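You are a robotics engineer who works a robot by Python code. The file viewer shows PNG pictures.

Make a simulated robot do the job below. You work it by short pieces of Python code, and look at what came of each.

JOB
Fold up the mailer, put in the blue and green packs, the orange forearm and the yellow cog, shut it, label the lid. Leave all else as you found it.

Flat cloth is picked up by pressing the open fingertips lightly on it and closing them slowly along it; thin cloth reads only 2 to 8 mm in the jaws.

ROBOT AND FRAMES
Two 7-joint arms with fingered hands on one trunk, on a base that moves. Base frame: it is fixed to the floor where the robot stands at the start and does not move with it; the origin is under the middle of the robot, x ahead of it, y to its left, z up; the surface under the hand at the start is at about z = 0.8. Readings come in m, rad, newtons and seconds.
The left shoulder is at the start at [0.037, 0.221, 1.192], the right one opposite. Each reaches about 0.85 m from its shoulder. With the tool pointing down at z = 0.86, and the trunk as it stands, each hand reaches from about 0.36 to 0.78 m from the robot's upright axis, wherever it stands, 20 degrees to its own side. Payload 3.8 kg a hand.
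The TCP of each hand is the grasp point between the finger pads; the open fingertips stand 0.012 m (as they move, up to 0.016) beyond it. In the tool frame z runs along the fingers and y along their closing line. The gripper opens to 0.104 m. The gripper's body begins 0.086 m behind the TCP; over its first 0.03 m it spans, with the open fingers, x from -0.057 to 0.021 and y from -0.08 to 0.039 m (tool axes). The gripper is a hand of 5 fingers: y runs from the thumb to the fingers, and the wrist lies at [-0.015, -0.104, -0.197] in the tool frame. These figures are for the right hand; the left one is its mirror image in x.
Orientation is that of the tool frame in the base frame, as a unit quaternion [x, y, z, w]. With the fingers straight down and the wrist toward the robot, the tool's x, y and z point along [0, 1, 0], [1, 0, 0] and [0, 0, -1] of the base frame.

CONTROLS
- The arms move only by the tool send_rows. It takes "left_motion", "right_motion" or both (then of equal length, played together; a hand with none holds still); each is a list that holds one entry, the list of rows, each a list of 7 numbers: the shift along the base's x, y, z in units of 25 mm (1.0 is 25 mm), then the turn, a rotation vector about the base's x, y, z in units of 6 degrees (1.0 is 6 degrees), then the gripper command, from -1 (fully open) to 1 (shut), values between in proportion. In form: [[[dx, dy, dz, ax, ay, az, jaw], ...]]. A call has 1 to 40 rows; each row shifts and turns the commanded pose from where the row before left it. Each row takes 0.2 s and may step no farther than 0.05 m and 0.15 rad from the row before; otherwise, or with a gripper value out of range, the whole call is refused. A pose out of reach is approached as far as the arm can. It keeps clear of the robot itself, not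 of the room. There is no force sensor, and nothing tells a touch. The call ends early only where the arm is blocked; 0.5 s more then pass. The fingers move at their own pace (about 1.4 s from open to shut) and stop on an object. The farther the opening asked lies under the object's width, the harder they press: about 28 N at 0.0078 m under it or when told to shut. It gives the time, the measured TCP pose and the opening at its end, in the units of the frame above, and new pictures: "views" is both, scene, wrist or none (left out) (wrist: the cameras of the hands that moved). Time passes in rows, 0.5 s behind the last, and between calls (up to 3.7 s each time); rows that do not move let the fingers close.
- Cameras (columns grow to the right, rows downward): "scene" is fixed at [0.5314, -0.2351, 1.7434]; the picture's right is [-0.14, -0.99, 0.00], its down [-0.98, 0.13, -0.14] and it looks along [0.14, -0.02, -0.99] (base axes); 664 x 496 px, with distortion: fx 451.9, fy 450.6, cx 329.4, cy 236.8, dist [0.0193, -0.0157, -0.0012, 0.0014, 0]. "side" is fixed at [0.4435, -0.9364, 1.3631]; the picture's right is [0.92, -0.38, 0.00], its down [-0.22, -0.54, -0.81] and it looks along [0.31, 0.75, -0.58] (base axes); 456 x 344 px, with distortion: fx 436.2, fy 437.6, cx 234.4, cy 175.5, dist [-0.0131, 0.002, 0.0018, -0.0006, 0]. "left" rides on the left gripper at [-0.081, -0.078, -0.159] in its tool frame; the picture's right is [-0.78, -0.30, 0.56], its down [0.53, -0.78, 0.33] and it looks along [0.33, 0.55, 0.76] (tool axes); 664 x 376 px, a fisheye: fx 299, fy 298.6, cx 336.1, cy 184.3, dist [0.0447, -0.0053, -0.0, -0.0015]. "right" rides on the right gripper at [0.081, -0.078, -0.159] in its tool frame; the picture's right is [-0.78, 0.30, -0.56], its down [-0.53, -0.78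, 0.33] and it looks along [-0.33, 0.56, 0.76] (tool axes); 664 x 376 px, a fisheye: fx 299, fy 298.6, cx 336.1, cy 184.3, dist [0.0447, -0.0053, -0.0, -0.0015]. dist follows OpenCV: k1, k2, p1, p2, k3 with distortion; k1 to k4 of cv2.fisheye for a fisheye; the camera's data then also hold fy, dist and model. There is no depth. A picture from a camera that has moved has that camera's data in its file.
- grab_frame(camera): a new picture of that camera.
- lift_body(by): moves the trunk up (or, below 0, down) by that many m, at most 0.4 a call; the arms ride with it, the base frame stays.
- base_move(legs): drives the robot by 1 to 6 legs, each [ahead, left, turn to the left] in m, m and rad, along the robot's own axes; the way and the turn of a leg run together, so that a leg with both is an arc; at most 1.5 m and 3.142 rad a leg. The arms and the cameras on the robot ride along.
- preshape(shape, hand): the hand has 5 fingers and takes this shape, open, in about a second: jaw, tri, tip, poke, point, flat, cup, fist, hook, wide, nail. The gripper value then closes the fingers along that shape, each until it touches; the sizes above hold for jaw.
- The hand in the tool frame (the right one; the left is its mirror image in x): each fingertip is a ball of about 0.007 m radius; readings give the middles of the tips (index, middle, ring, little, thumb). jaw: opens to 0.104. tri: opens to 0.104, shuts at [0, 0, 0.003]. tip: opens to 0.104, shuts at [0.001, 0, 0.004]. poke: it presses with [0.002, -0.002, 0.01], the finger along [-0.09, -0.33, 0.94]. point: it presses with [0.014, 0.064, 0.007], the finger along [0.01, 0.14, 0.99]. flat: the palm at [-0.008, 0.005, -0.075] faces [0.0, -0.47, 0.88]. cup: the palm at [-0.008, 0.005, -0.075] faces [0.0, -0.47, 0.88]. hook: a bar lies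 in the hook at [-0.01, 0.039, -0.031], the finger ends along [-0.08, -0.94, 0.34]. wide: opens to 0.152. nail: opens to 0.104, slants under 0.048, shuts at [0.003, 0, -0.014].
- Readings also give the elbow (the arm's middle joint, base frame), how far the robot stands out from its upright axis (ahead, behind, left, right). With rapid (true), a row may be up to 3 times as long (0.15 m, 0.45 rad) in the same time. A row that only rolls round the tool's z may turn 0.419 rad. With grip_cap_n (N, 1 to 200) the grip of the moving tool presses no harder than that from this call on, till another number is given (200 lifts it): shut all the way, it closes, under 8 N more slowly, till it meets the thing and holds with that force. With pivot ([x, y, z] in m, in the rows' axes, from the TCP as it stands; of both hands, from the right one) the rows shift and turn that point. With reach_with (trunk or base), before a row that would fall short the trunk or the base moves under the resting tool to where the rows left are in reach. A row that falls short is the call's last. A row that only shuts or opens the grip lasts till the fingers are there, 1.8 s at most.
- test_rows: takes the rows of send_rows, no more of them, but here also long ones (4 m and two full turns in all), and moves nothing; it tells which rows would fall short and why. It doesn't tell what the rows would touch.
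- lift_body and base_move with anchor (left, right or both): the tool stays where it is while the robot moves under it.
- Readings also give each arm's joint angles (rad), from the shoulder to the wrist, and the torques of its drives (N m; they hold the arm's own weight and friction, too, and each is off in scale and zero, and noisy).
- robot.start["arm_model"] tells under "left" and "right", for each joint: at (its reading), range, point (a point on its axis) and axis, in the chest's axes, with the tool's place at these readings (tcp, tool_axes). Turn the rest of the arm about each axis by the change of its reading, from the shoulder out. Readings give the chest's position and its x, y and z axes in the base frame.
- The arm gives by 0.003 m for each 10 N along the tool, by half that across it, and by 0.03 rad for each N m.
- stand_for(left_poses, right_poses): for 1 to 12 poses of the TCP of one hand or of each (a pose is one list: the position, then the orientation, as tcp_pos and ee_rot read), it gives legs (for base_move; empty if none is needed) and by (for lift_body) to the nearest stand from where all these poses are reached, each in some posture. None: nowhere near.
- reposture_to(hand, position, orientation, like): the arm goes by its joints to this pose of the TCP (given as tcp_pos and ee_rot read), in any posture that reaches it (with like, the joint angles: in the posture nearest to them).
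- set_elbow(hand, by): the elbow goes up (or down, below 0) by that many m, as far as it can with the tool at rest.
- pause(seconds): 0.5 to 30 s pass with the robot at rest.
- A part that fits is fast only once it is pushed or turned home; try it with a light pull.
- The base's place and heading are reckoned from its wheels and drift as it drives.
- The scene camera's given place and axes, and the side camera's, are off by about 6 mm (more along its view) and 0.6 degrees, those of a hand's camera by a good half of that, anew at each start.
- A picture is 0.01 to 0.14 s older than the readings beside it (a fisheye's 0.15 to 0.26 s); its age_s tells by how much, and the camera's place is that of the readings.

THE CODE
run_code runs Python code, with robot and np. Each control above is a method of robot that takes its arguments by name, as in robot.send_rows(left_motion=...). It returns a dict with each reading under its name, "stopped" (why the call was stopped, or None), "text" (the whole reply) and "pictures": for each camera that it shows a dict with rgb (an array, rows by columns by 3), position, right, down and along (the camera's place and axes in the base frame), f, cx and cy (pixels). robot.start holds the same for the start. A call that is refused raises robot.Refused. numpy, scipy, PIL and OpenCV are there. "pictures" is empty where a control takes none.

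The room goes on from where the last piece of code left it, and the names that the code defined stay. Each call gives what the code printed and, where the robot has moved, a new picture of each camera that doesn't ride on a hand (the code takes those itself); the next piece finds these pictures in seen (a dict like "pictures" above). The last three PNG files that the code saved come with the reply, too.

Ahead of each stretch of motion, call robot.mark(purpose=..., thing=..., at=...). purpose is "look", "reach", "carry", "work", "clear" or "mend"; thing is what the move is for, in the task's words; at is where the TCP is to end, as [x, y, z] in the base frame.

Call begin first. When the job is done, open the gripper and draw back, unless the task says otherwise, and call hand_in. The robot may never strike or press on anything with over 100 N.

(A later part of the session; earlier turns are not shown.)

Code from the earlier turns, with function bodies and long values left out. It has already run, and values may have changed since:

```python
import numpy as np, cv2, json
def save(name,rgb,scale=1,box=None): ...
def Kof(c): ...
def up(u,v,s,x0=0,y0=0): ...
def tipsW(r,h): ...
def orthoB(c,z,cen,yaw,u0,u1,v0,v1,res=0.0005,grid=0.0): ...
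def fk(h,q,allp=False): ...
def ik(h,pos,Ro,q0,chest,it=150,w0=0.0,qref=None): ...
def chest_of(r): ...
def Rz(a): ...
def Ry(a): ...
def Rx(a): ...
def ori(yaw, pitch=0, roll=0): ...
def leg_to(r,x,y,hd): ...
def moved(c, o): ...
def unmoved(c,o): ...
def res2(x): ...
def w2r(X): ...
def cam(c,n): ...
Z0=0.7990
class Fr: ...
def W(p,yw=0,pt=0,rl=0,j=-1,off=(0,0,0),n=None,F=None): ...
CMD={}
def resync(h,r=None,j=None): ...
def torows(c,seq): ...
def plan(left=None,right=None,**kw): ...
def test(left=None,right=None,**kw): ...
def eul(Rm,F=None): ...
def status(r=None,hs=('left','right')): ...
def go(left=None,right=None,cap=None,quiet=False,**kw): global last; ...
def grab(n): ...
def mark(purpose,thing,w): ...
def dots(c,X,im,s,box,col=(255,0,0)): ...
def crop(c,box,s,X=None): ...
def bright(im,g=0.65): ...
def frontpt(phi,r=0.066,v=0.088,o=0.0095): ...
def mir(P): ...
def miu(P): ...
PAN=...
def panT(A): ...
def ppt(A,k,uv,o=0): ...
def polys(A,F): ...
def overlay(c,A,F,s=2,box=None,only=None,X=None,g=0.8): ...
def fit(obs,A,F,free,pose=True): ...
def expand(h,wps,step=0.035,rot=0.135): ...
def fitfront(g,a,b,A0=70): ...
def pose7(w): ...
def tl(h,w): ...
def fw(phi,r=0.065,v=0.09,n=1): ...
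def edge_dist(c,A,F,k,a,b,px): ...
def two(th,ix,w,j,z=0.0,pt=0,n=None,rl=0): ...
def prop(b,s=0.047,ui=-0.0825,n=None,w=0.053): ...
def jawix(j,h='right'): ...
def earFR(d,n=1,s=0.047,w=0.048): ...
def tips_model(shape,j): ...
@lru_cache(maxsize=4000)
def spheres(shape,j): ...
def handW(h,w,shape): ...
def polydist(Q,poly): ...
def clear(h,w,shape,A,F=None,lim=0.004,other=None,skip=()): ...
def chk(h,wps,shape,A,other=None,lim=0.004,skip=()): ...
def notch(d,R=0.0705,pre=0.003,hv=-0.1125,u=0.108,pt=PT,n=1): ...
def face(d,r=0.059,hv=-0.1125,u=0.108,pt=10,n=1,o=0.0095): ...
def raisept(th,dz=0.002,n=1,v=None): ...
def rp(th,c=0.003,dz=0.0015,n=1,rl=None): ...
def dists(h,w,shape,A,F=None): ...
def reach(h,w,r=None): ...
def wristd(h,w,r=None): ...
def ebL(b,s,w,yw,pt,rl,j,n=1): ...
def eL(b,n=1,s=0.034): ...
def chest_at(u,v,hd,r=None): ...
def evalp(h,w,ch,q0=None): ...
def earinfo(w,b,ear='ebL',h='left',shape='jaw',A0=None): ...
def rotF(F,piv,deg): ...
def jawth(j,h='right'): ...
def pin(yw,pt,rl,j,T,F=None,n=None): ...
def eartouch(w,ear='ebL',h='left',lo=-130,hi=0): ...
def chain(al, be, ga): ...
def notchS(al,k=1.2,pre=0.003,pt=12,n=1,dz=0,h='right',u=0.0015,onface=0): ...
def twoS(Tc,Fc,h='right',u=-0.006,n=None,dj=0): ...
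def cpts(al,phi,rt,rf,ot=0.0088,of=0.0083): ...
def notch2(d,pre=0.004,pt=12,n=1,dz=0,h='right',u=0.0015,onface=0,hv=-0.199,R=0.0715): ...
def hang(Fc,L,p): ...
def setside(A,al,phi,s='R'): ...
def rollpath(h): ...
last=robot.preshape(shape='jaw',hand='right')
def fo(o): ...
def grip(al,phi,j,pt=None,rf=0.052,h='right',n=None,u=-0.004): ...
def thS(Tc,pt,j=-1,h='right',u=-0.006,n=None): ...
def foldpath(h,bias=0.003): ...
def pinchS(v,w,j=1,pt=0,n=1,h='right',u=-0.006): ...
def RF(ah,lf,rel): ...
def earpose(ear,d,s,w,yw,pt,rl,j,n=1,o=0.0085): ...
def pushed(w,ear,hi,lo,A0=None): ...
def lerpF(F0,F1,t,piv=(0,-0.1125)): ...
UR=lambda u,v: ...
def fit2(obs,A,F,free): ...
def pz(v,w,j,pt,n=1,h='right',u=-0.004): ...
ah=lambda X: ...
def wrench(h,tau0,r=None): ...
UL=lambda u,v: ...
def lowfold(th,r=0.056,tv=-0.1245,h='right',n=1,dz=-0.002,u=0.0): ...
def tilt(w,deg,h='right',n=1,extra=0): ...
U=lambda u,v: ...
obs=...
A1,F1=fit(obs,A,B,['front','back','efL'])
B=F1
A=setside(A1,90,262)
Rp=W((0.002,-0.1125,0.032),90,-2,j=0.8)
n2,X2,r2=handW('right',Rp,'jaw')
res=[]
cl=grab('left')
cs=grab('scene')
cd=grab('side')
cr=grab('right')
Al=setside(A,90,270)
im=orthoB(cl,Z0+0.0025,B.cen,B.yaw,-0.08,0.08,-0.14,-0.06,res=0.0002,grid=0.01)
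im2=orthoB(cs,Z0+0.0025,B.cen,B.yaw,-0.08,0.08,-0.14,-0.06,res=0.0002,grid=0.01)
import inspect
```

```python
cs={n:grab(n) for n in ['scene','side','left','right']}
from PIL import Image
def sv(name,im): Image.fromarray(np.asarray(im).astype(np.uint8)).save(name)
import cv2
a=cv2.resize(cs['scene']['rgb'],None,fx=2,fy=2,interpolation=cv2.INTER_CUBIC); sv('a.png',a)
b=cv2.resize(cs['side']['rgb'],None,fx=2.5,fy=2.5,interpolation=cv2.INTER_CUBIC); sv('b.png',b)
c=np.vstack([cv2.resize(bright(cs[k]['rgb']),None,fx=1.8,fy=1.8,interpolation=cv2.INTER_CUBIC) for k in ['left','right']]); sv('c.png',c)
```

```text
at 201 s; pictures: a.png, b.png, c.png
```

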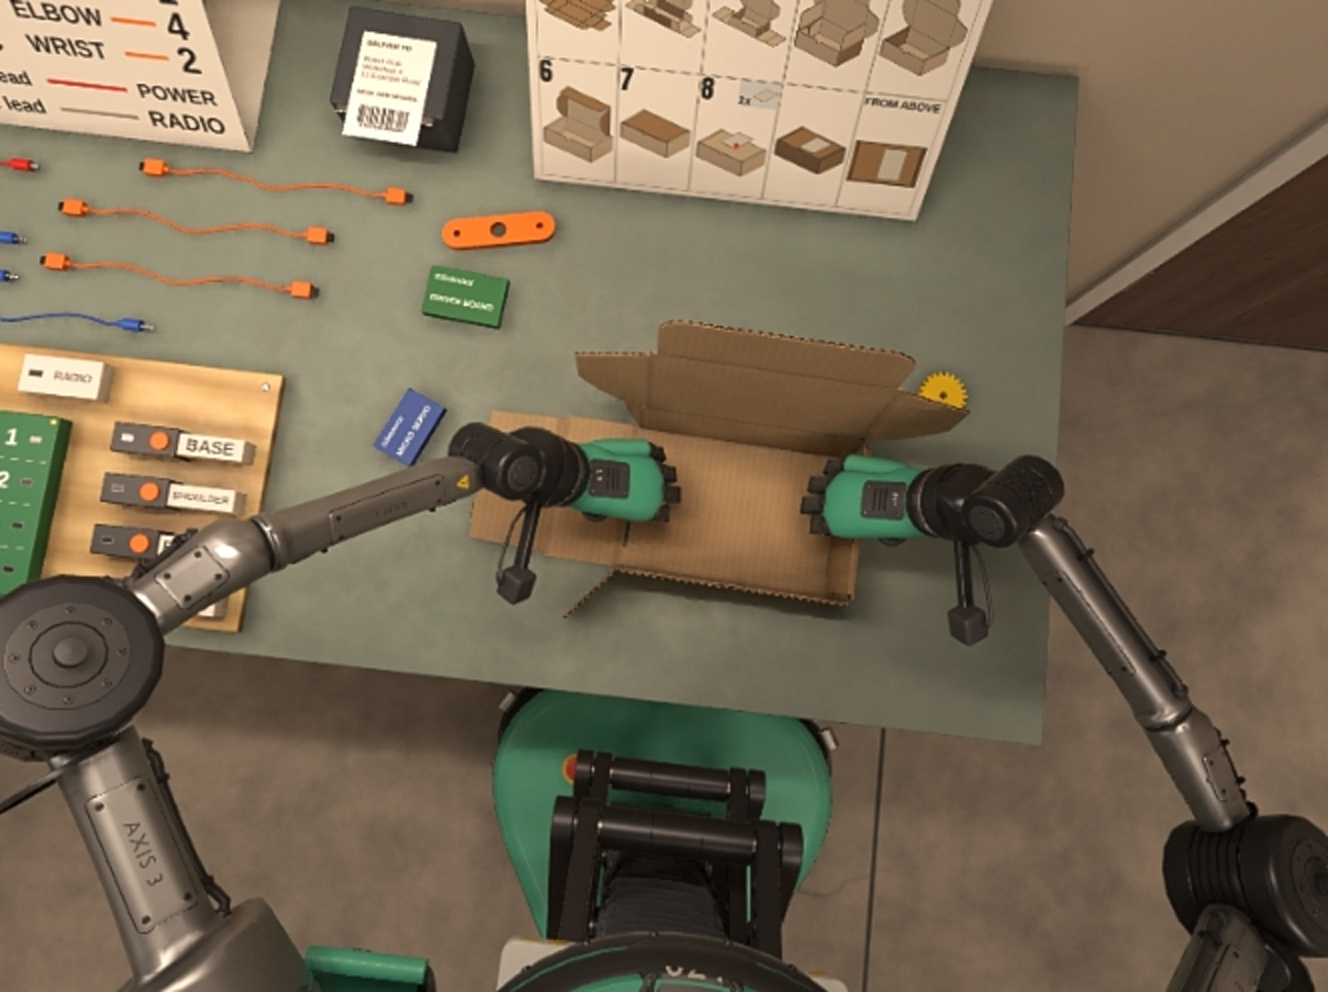

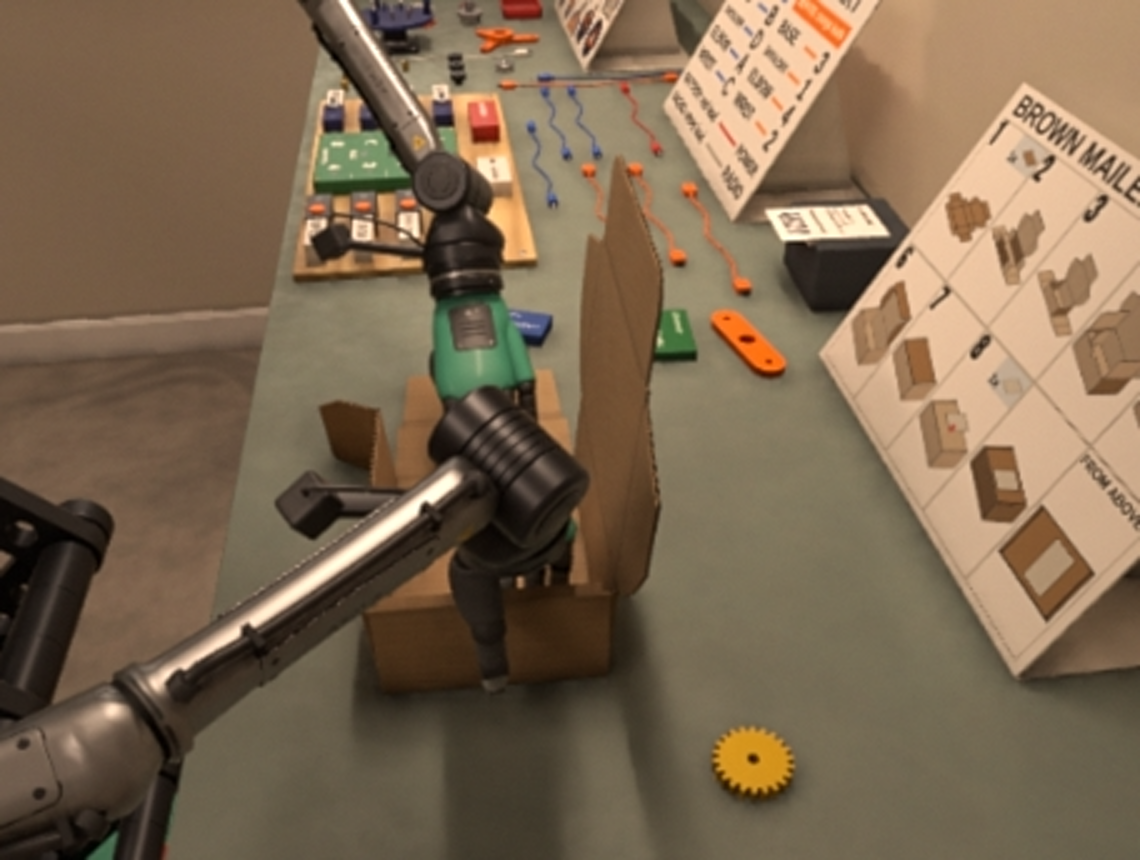

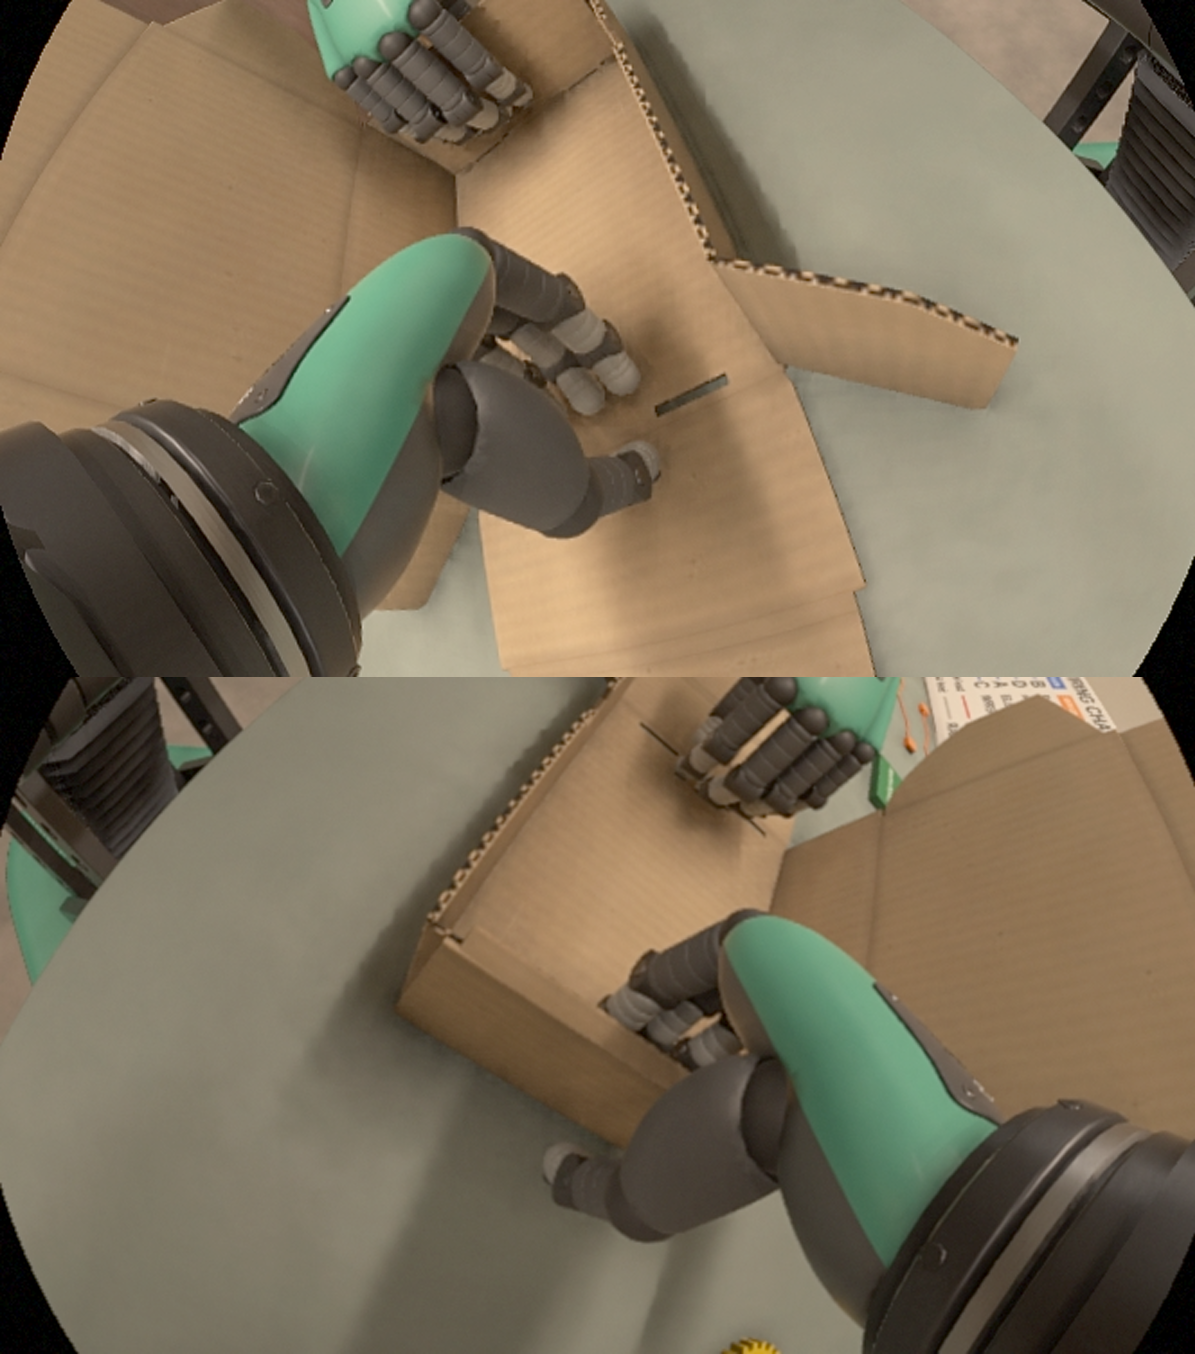

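```python
for k,v in PAN.items(): print(k,v[0],v[1],v[2])
ims=[grab('left') for _ in range(6)]
avg=np.mean([i['rgb'].astype(float) for i in ims],0).astype(np.uint8)
cl=dict(ims[0]); cl['rgb']=avg
sv('a.png',bright(crop(cl,(220,0,380,120),8)))
sv('b.png',bright(overlay(cl,A,B,8,(220,0,380,120))))
```

```text
base None None None
front base (-0.0737, 0) (0, 1)
back base (0.0737, 0) (0, -1)
lid back (0.148, 0) (0, -1)
tuck lid (0.293, 0) (0, -1)
efL front (0, 0.1125) (1, 0)
ebL back (0, 0.1125) (1, 0)
dL lid (0, 0.1045) (1, 0)
oL base (0, 0.1165) (1, 0)
sL oL (0, 0.191) (1, 0)
iL sL (0, 0.199) (1, 0)
efR front (0, -0.1125) (-1, 0)
ebR back (0, -0.1125) (-1, 0)
dR lid (0, -0.1045) (-1, 0)
oR base (0, -0.1165) (-1, 0)
sR oR (0, -0.191) (-1, 0)
iR sR (0, -0.199) (-1, 0)
at 201 s; pictures: a.png, b.png
```

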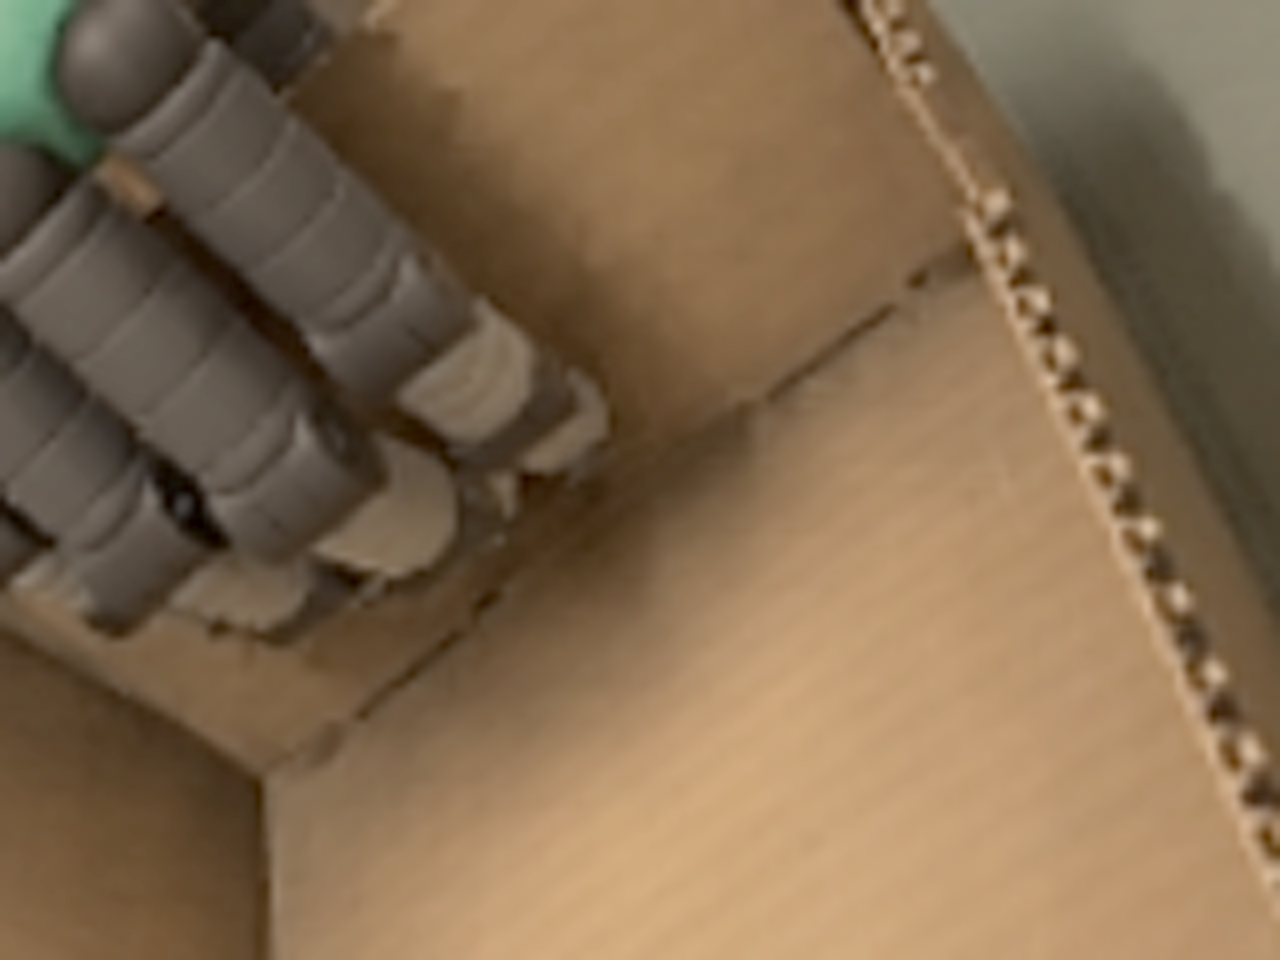

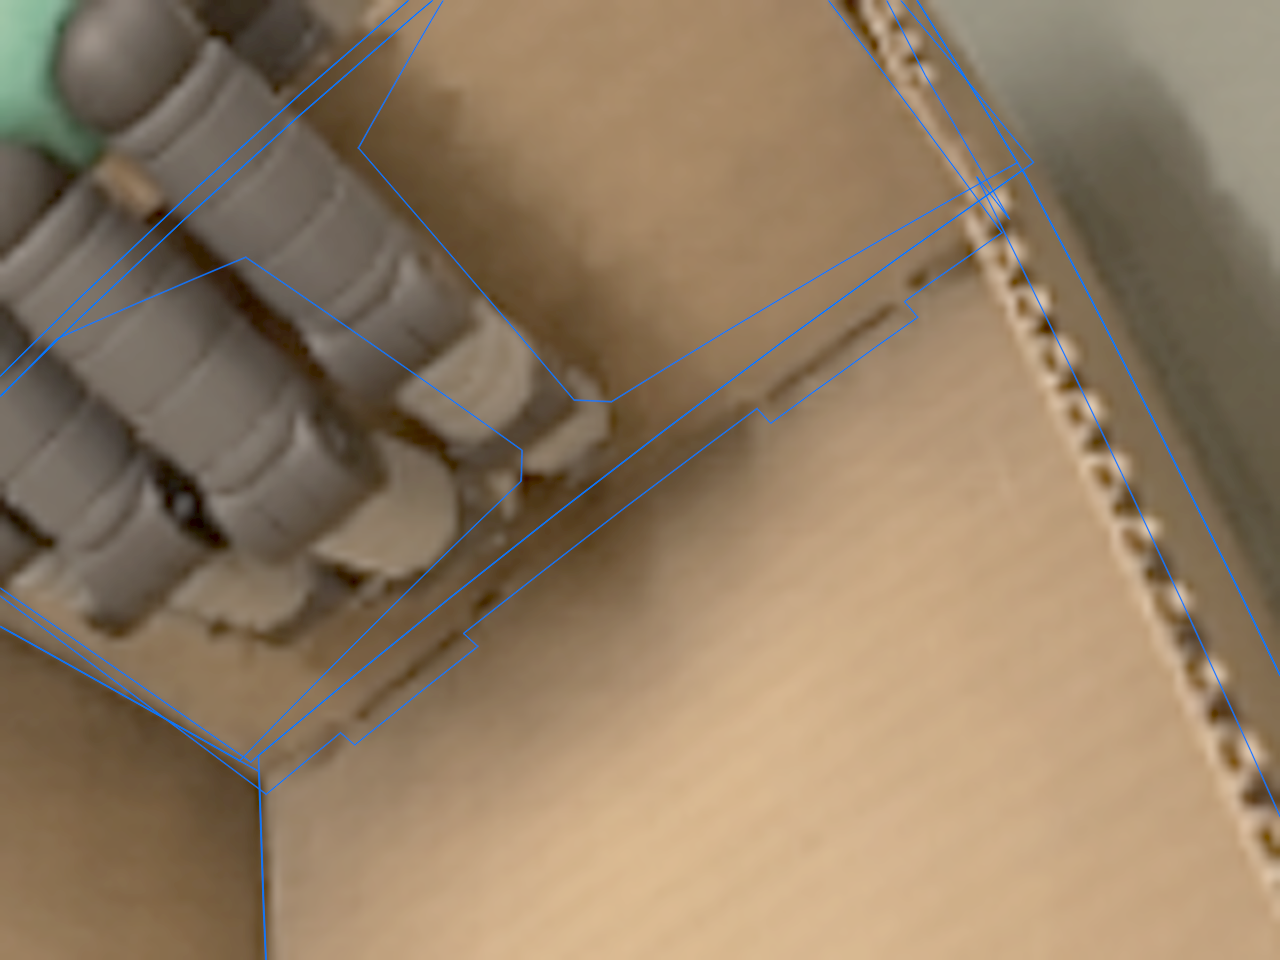

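```python
for k in ['efR','ebR','iR','sR','oR','front','back','lid','tuck','dR']: print(k,np.array(PAN[k][3]).round(4).tolist())
for ang in [79,81,83.4,85,87,90]:
    A2=dict(A,front=ang); P=np.array([ppt(A2,'efR',p) for p in PAN['efR'][3]]); print(ang,P[:,[0,2]].round(4).tolist())
def avgc(n,k=6):
    ims=[grab(n) for _ in range(k)]; c=dict(ims[0]); c['rgb']=np.mean([i['rgb'].astype(float) for i in ims],0).astype(np.uint8); return c
cr=avgc('right'); cd=avgc('side')
sv('a.png',bright(crop(cr,(200,90,400,280),6)))
sv('b.png',bright(overlay(cr,dict(A,sR=90,iR=88),B,6,(200,90,400,280),only=['sR','oR','front','efR','base'])))
sv('c.png',bright(crop(cd,(130,210,270,290),9)))
```

```text
efR [[-0.0775, -0.1125], [-0.0775, -0.178], [-0.081, -0.182], [-0.131, -0.182], [-0.1435, -0.157], [-0.147, -0.1125]]
ebR [[0.0775, -0.1125], [0.0775, -0.178], [0.081, -0.182], [0.131, -0.182], [0.1435, -0.157], [0.147, -0.1125]]
iR [[0.071, -0.199], [0.068, -0.2705], [0.052, -0.2705], [0.052, -0.2735], [0.027, -0.2735], [0.027, -0.2705], [-0.027, -0.2705], [-0.027, -0.2735], [-0.052, -0.2735], [-0.052, -0.2705], [-0.068, -0.2705], [-0.071, -0.199]]
sR [[0.0715, -0.191], [0.071, -0.199], [-0.071, -0.199], [-0.0715, -0.191]]
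oR [[0.0755, -0.1165], [0.0755, -0.191], [-0.0755, -0.191], [-0.0755, -0.1165]]
front [[-0.0737, 0.1125], [-0.149, 0.1125], [-0.149, 0.01], [-0.138, 0.0], [-0.149, -0.01], [-0.149, -0.1125], [-0.0737, -0.1125]]
back [[0.0737, 0.1125], [0.148, 0.1125], [0.148, -0.1125], [0.0737, -0.1125]]
lid [[0.148, 0.1045], [0.293, 0.1045], [0.293, -0.1045], [0.148, -0.1045]]
tuck [[0.293, 0.1], [0.343, 0.1], [0.357, 0.094], [0.363, 0.08], [0.363, -0.08], [0.357, -0.094], [0.343, -0.1], [0.293, -0.1]]
dR [[0.1525, -0.1045], [0.154, -0.115], [0.16, -0.128], [0.178, -0.148], [0.212, -0.17], [0.2645, -0.17], [0.286, -0.1045]]
79 [[-0.0744, 0.0049], [-0.0101, 0.0174], [-0.0069, 0.0216], [-0.0164, 0.0707], [-0.0433, 0.0782], [-0.0877, 0.0732]]
81 [[-0.0743, 0.005], [-0.0096, 0.0152], [-0.0062, 0.0193], [-0.014, 0.0687], [-0.0407, 0.0771], [-0.0852, 0.0736]]
83.4 [[-0.0741, 0.005], [-0.0091, 0.0125], [-0.0055, 0.0164], [-0.0112, 0.0661], [-0.0375, 0.0757], [-0.0821, 0.074]]
85 [[-0.074, 0.005], [-0.0088, 0.0107], [-0.0051, 0.0145], [-0.0095, 0.0643], [-0.0355, 0.0746], [-0.0801, 0.0742]]
87 [[-0.0739, 0.005], [-0.0085, 0.0084], [-0.0047, 0.0121], [-0.0073, 0.0621], [-0.0329, 0.0732], [-0.0775, 0.0744]]
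90 [[-0.0737, 0.005], [-0.0082, 0.005], [-0.0042, 0.0085], [-0.0042, 0.0585], [-0.0292, 0.071], [-0.0737, 0.0745]]
at 201 s; pictures: a.png, b.png, c.png
```

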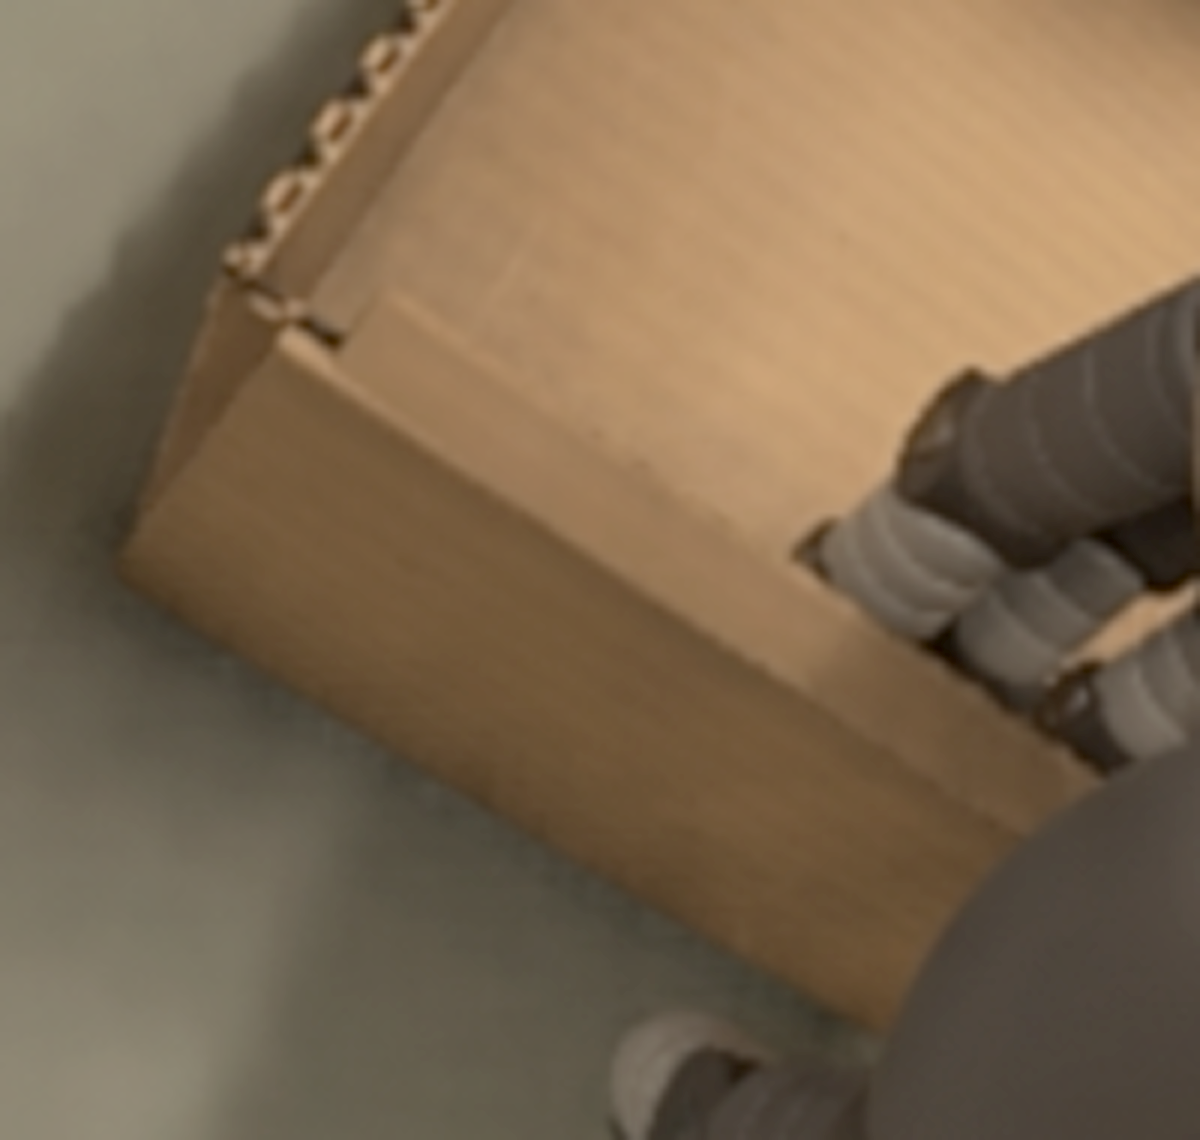

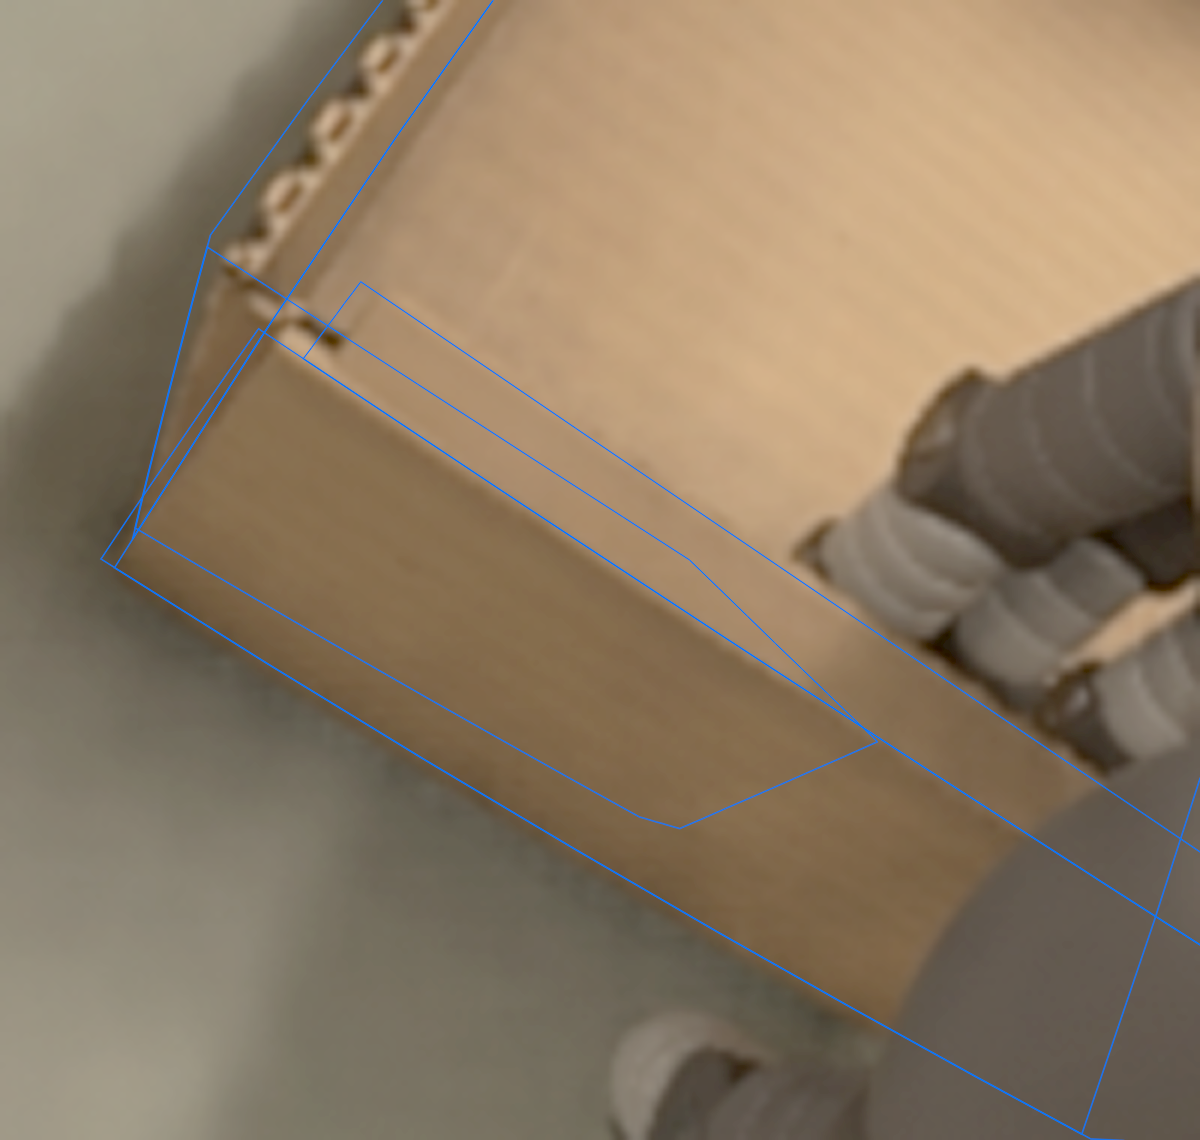

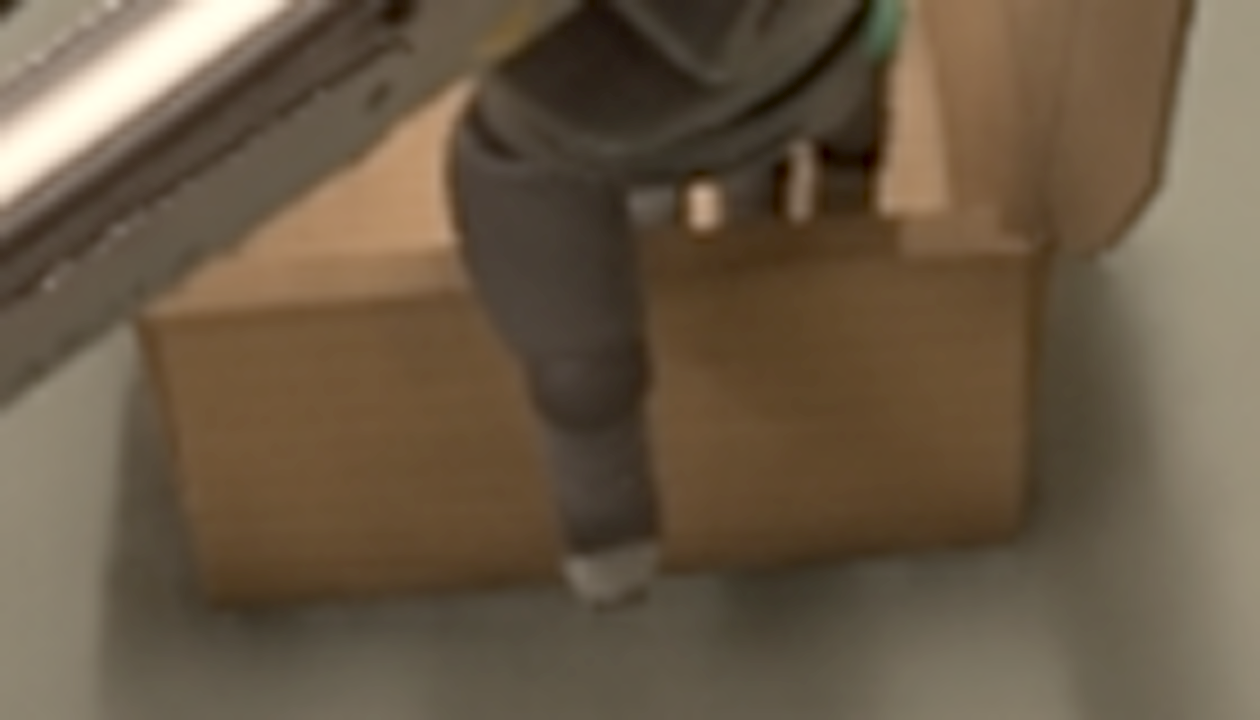

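```python
w=dict(CMD['right'],j=0.2,n=1)
mark('work','mailer right side wall (check that the tabs hold)',w)
go(right=[w,dict(w,n=2)])
cl2=avgc('left')
sv('a.png',np.hstack([bright(crop(cl,(240,0,370,110),5)),bright(crop(cl2,(240,0,370,110),5))]))
```

```text
t 202.8 3 rows
right jaw tcp [ 0.0029 -0.1179  0.0337] ypr [89.8 -8.  -0.1] err mm [ 1.1 -0.7  1.7] deg [ 0.  -0.1 -0.3] w 0.0423
   idx [-0.0032 -0.0906  0.0247] mid [ 0.0131 -0.0891  0.0255] thumb [ 0.003  -0.1467  0.0355] | tool idx [0.0062, 0.0282, 0.0051] th [-0.0001, -0.0288, 0.0022]
   q [0.855, 0.794, -0.953, 1.689, 1.422, -1.271, -0.876] tau [11.65, 4.82, 6.05, 2.23, 0.23, 0.25, -0.03] elbow [-0.24 -0.4   0.25]
at 203 s; pictures: scene, side, a.png
```

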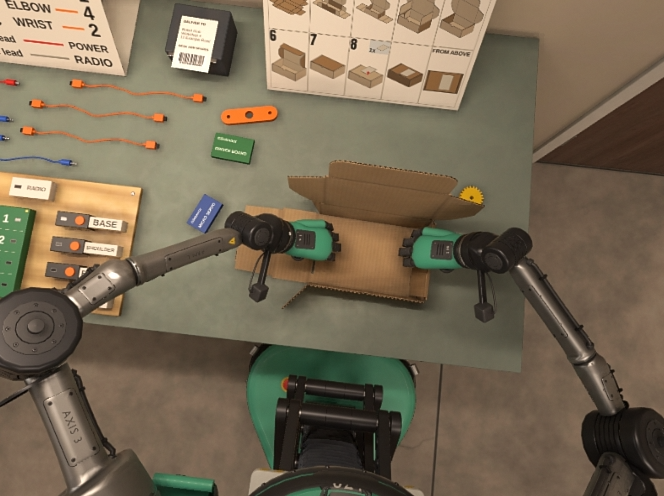

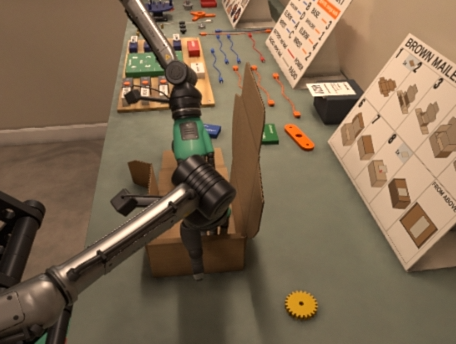

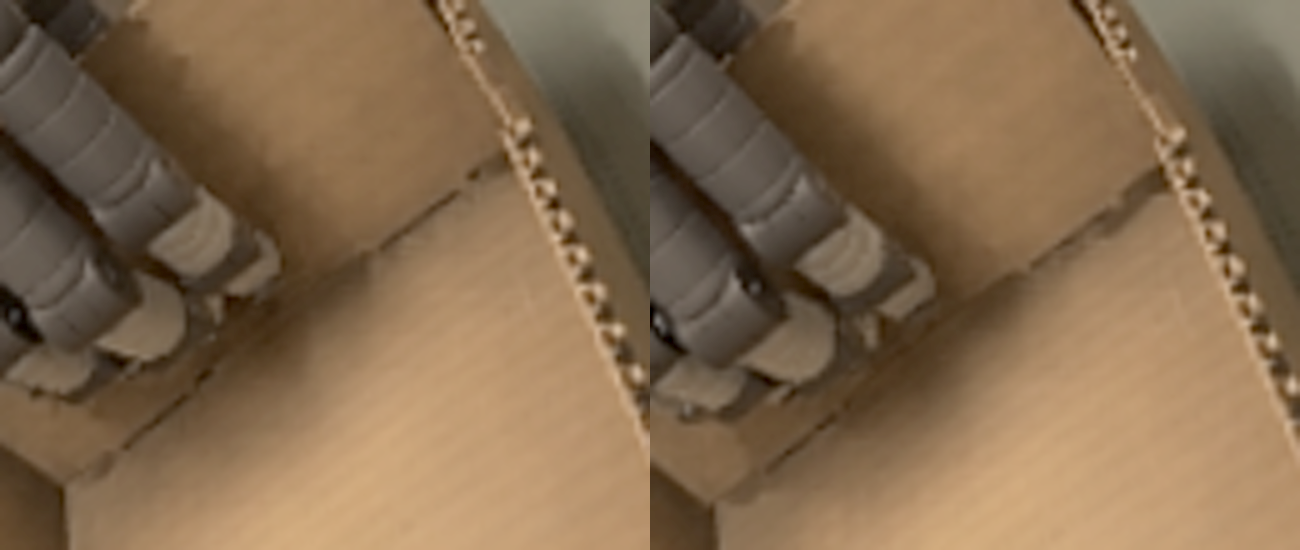

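```python
Rp=pinchS(-0.1135,0.031,j=1,pt=-2,u=0.002,n=3)
Rm_=dict(Rp,j=0.85)
A90=dict(A,oR=90,sR=90,iR=90)
print('R clear',clear('right',Rm_,'jaw',A90))
def Lp(v,w,n=None,u=-0.054,yw=-120,pt=15,rl=25,j=0.4): return W((u,v,w),yw,pt,rl,j=j,off=jawth(j),n=n)
Lpath=[W((-0.012,0.113,0.03),-84,0,0,j=0.55,n=2),W((-0.02,0.085,0.085),-92,4,5,j=0.5,n=2),Lp(0.01,0.125,yw=-108,pt=10,rl=16,n=3),Lp(-0.08,0.122,n=3),Lp(-0.111,0.102,n=2)]
chk('left',Lpath+[Lp(-0.111,0.0855)],'jaw',A90,other=(Rm_,'jaw'),lim=0.008)
test(left=Lpath+[Lp(-0.111,0.07)])
q=None
for w in Lpath:
    e=evalp('left',w,chest_of(last),q); q=e[3]; print(np.round(e[0],4),round(e[1],2),e[2],e[4].round(2),round(wristd('left',w),3))
```

```text
R clear ['efR:idxT 2', 'ebR:midT 2', 'oR:thT -0', 'iR:idxT -2']
0 ['base:midT 3', 'oL:thT 3', 'table:midT 6']
11 ['OTHER ringP/cam 13']
12 ['efR:thT 2', 'oR:thT 2', 'sR:thT 1', 'iR:thT 1']
13 rows: every row is in reach
left fingertips at the last pose, as now bent (base frame): [[0.493, -0.441, 0.876], [0.504, -0.452, 0.883], [0.514, -0.462, 0.893], [0.521, -0.466, 0.911], [0.529, -0.421, 0.87]]
0.0 0.44 2 [-0.21  0.42  0.39] 0.453
0.0 0.7 3 [-0.23  0.44  0.35] 0.429
0.0 0.57 3 [-0.21  0.42  0.33] 0.399
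0.0 0.73 3 [-0.18  0.36  0.3 ] 0.437
0.0 0.82 3 [-0.17  0.33  0.3 ] 0.455
at 203 s; pictures: scene, side
```

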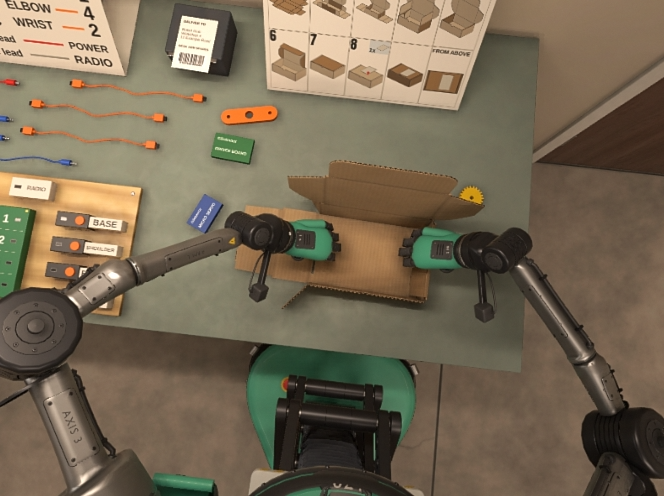

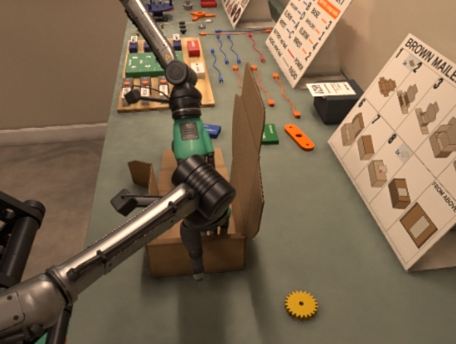

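```python
mark('work','mailer right side wall (press the inner wall out)',Rp)
go(right=[Rp,dict(Rp,n=2)])
Lpath[3]=Lp(-0.08,0.116,n=3); Lpath[4]=Lp(-0.111,0.097,n=2)
mark('reach','mailer right side wall top',Lpath[-1])
go(left=Lpath); status(hs=['right'])
cl=avgc('left',3); cr=avgc('right',3)
sv('a.png',np.vstack([cv2.resize(bright(c['rgb']),None,fx=1.8,fy=1.8,interpolation=cv2.INTER_CUBIC) for c in (cl,cr)]))
```

```text
t 204.3 5 rows
right jaw tcp [ 0.0024 -0.1181  0.0304] ypr [89.9 -2.2 -0.1] err mm [ 0.4 -4.6 -0.6] deg [-0.2 -0.1 -0.1] w 0.0177
   idx [-0.0041 -0.1044  0.0264] mid [ 0.0144 -0.1032  0.0264] thumb [ 0.0018 -0.122   0.0312] | tool idx [0.0065, 0.0139, 0.0035] th [0.0006, -0.0039, -0.0007]
   q [0.803, 0.815, -0.908, 1.67, 1.51, -1.216, -0.963] tau [12.23, 2.22, 6.44, 3.4, 0.98, 0.89, 0.02] elbow [-0.25 -0.4   0.24]
t 207.2 12 rows
left jaw tcp [-0.0676 -0.1293  0.1035] ypr [-120.    15.2   24.9] err mm [ 0.7 -1.3 -1.6] deg [-0.2  0.2 -0.1] w 0.0299
   idx [-0.0836 -0.1449  0.1025] mid [-0.0715 -0.154   0.11  ] thumb [-0.0526 -0.1115  0.0958] | tool idx [-0.0059, 0.0212, 0.0041] th [0.0004, -0.0244, 0.0024]
   q [1.613, 0.379, -1.883, 1.691, -0.75, 0.501, 1.482] tau [14.01, 0.49, 7.42, -0.5, 0.23, -0.65, 0.17] elbow [-0.15  0.32  0.36]
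right jaw tcp [ 0.0031 -0.1147  0.0296] ypr [90.1 -2.1  0.1] err mm [ 1.1 -1.2 -1.4] deg [-0.1  0.1  0.1] w 0.0137
   idx [-0.0014 -0.1003  0.0257] mid [ 0.0143 -0.1005  0.0259] thumb [ 0.0025 -0.1186  0.0304] | tool idx [0.0044, 0.0145, 0.0034] th [0.0006, -0.0039, -0.0007]
   q [0.81, 0.817, -0.904, 1.682, 1.511, -1.22, -0.956] tau [11.22, 5.19, 6.07, 2.31, 0.43, 0.51, -0.06] elbow [-0.25 -0.4   0.24]
at 207 s; pictures: scene, side, a.png
```

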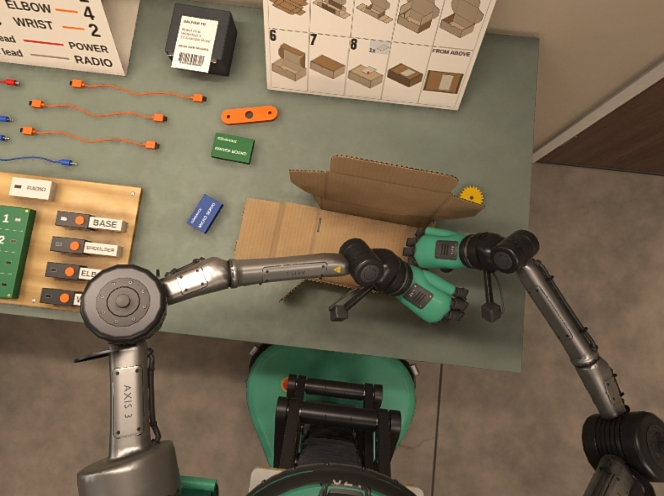

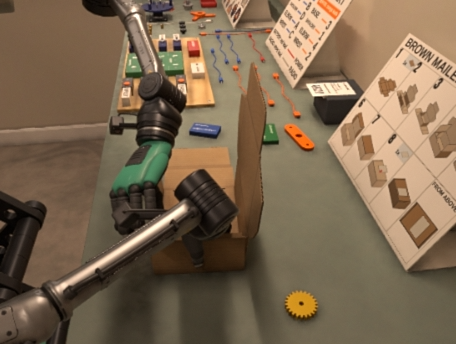

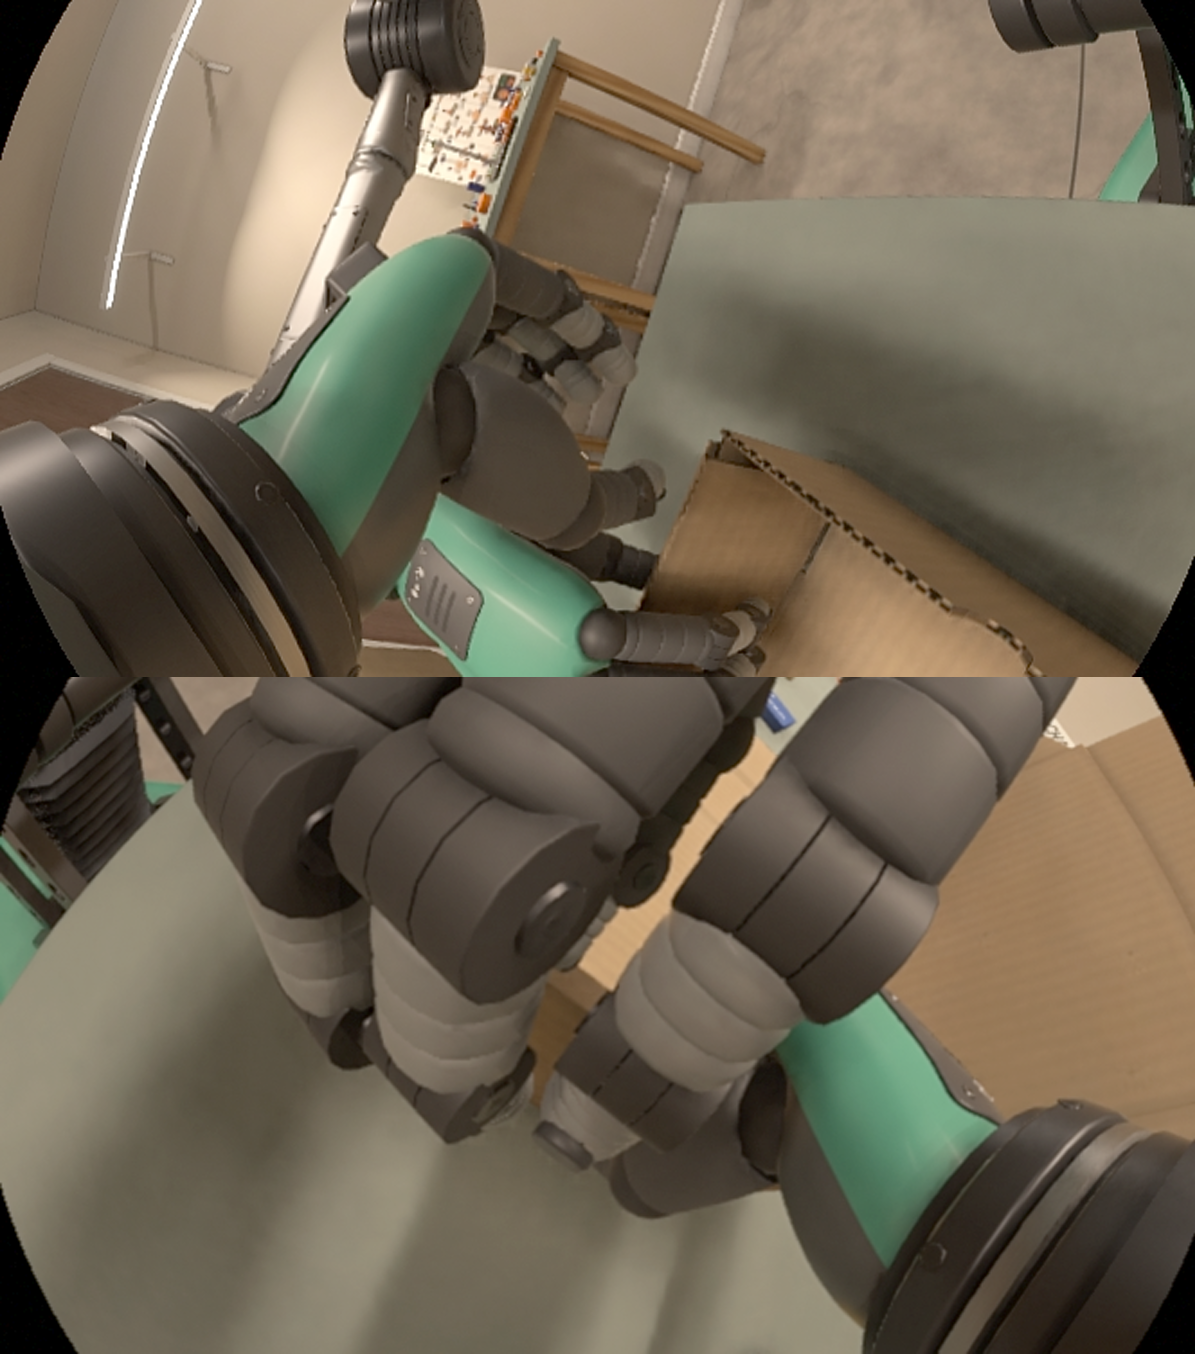

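```python
cl=avgc('left',6)
B2=Fr(B.cen+B.R[:2,1]*0.0035,B.yaw)
sv('a.png',bright(crop(cl,(320,220,500,376),7)))
sv('b.png',overlay(cl,dict(A,front=81,oR=90,sR=85,iR=95),B2,7,(320,220,500,376),only=['sR','iR','front','base'],X=np.array([tipsW(last,'left')[4],tipsW(last,'right')[0],B.w((-0.0526,-0.1115,0.078))])))
```

```text
at 207 s; pictures: a.png, b.png
```

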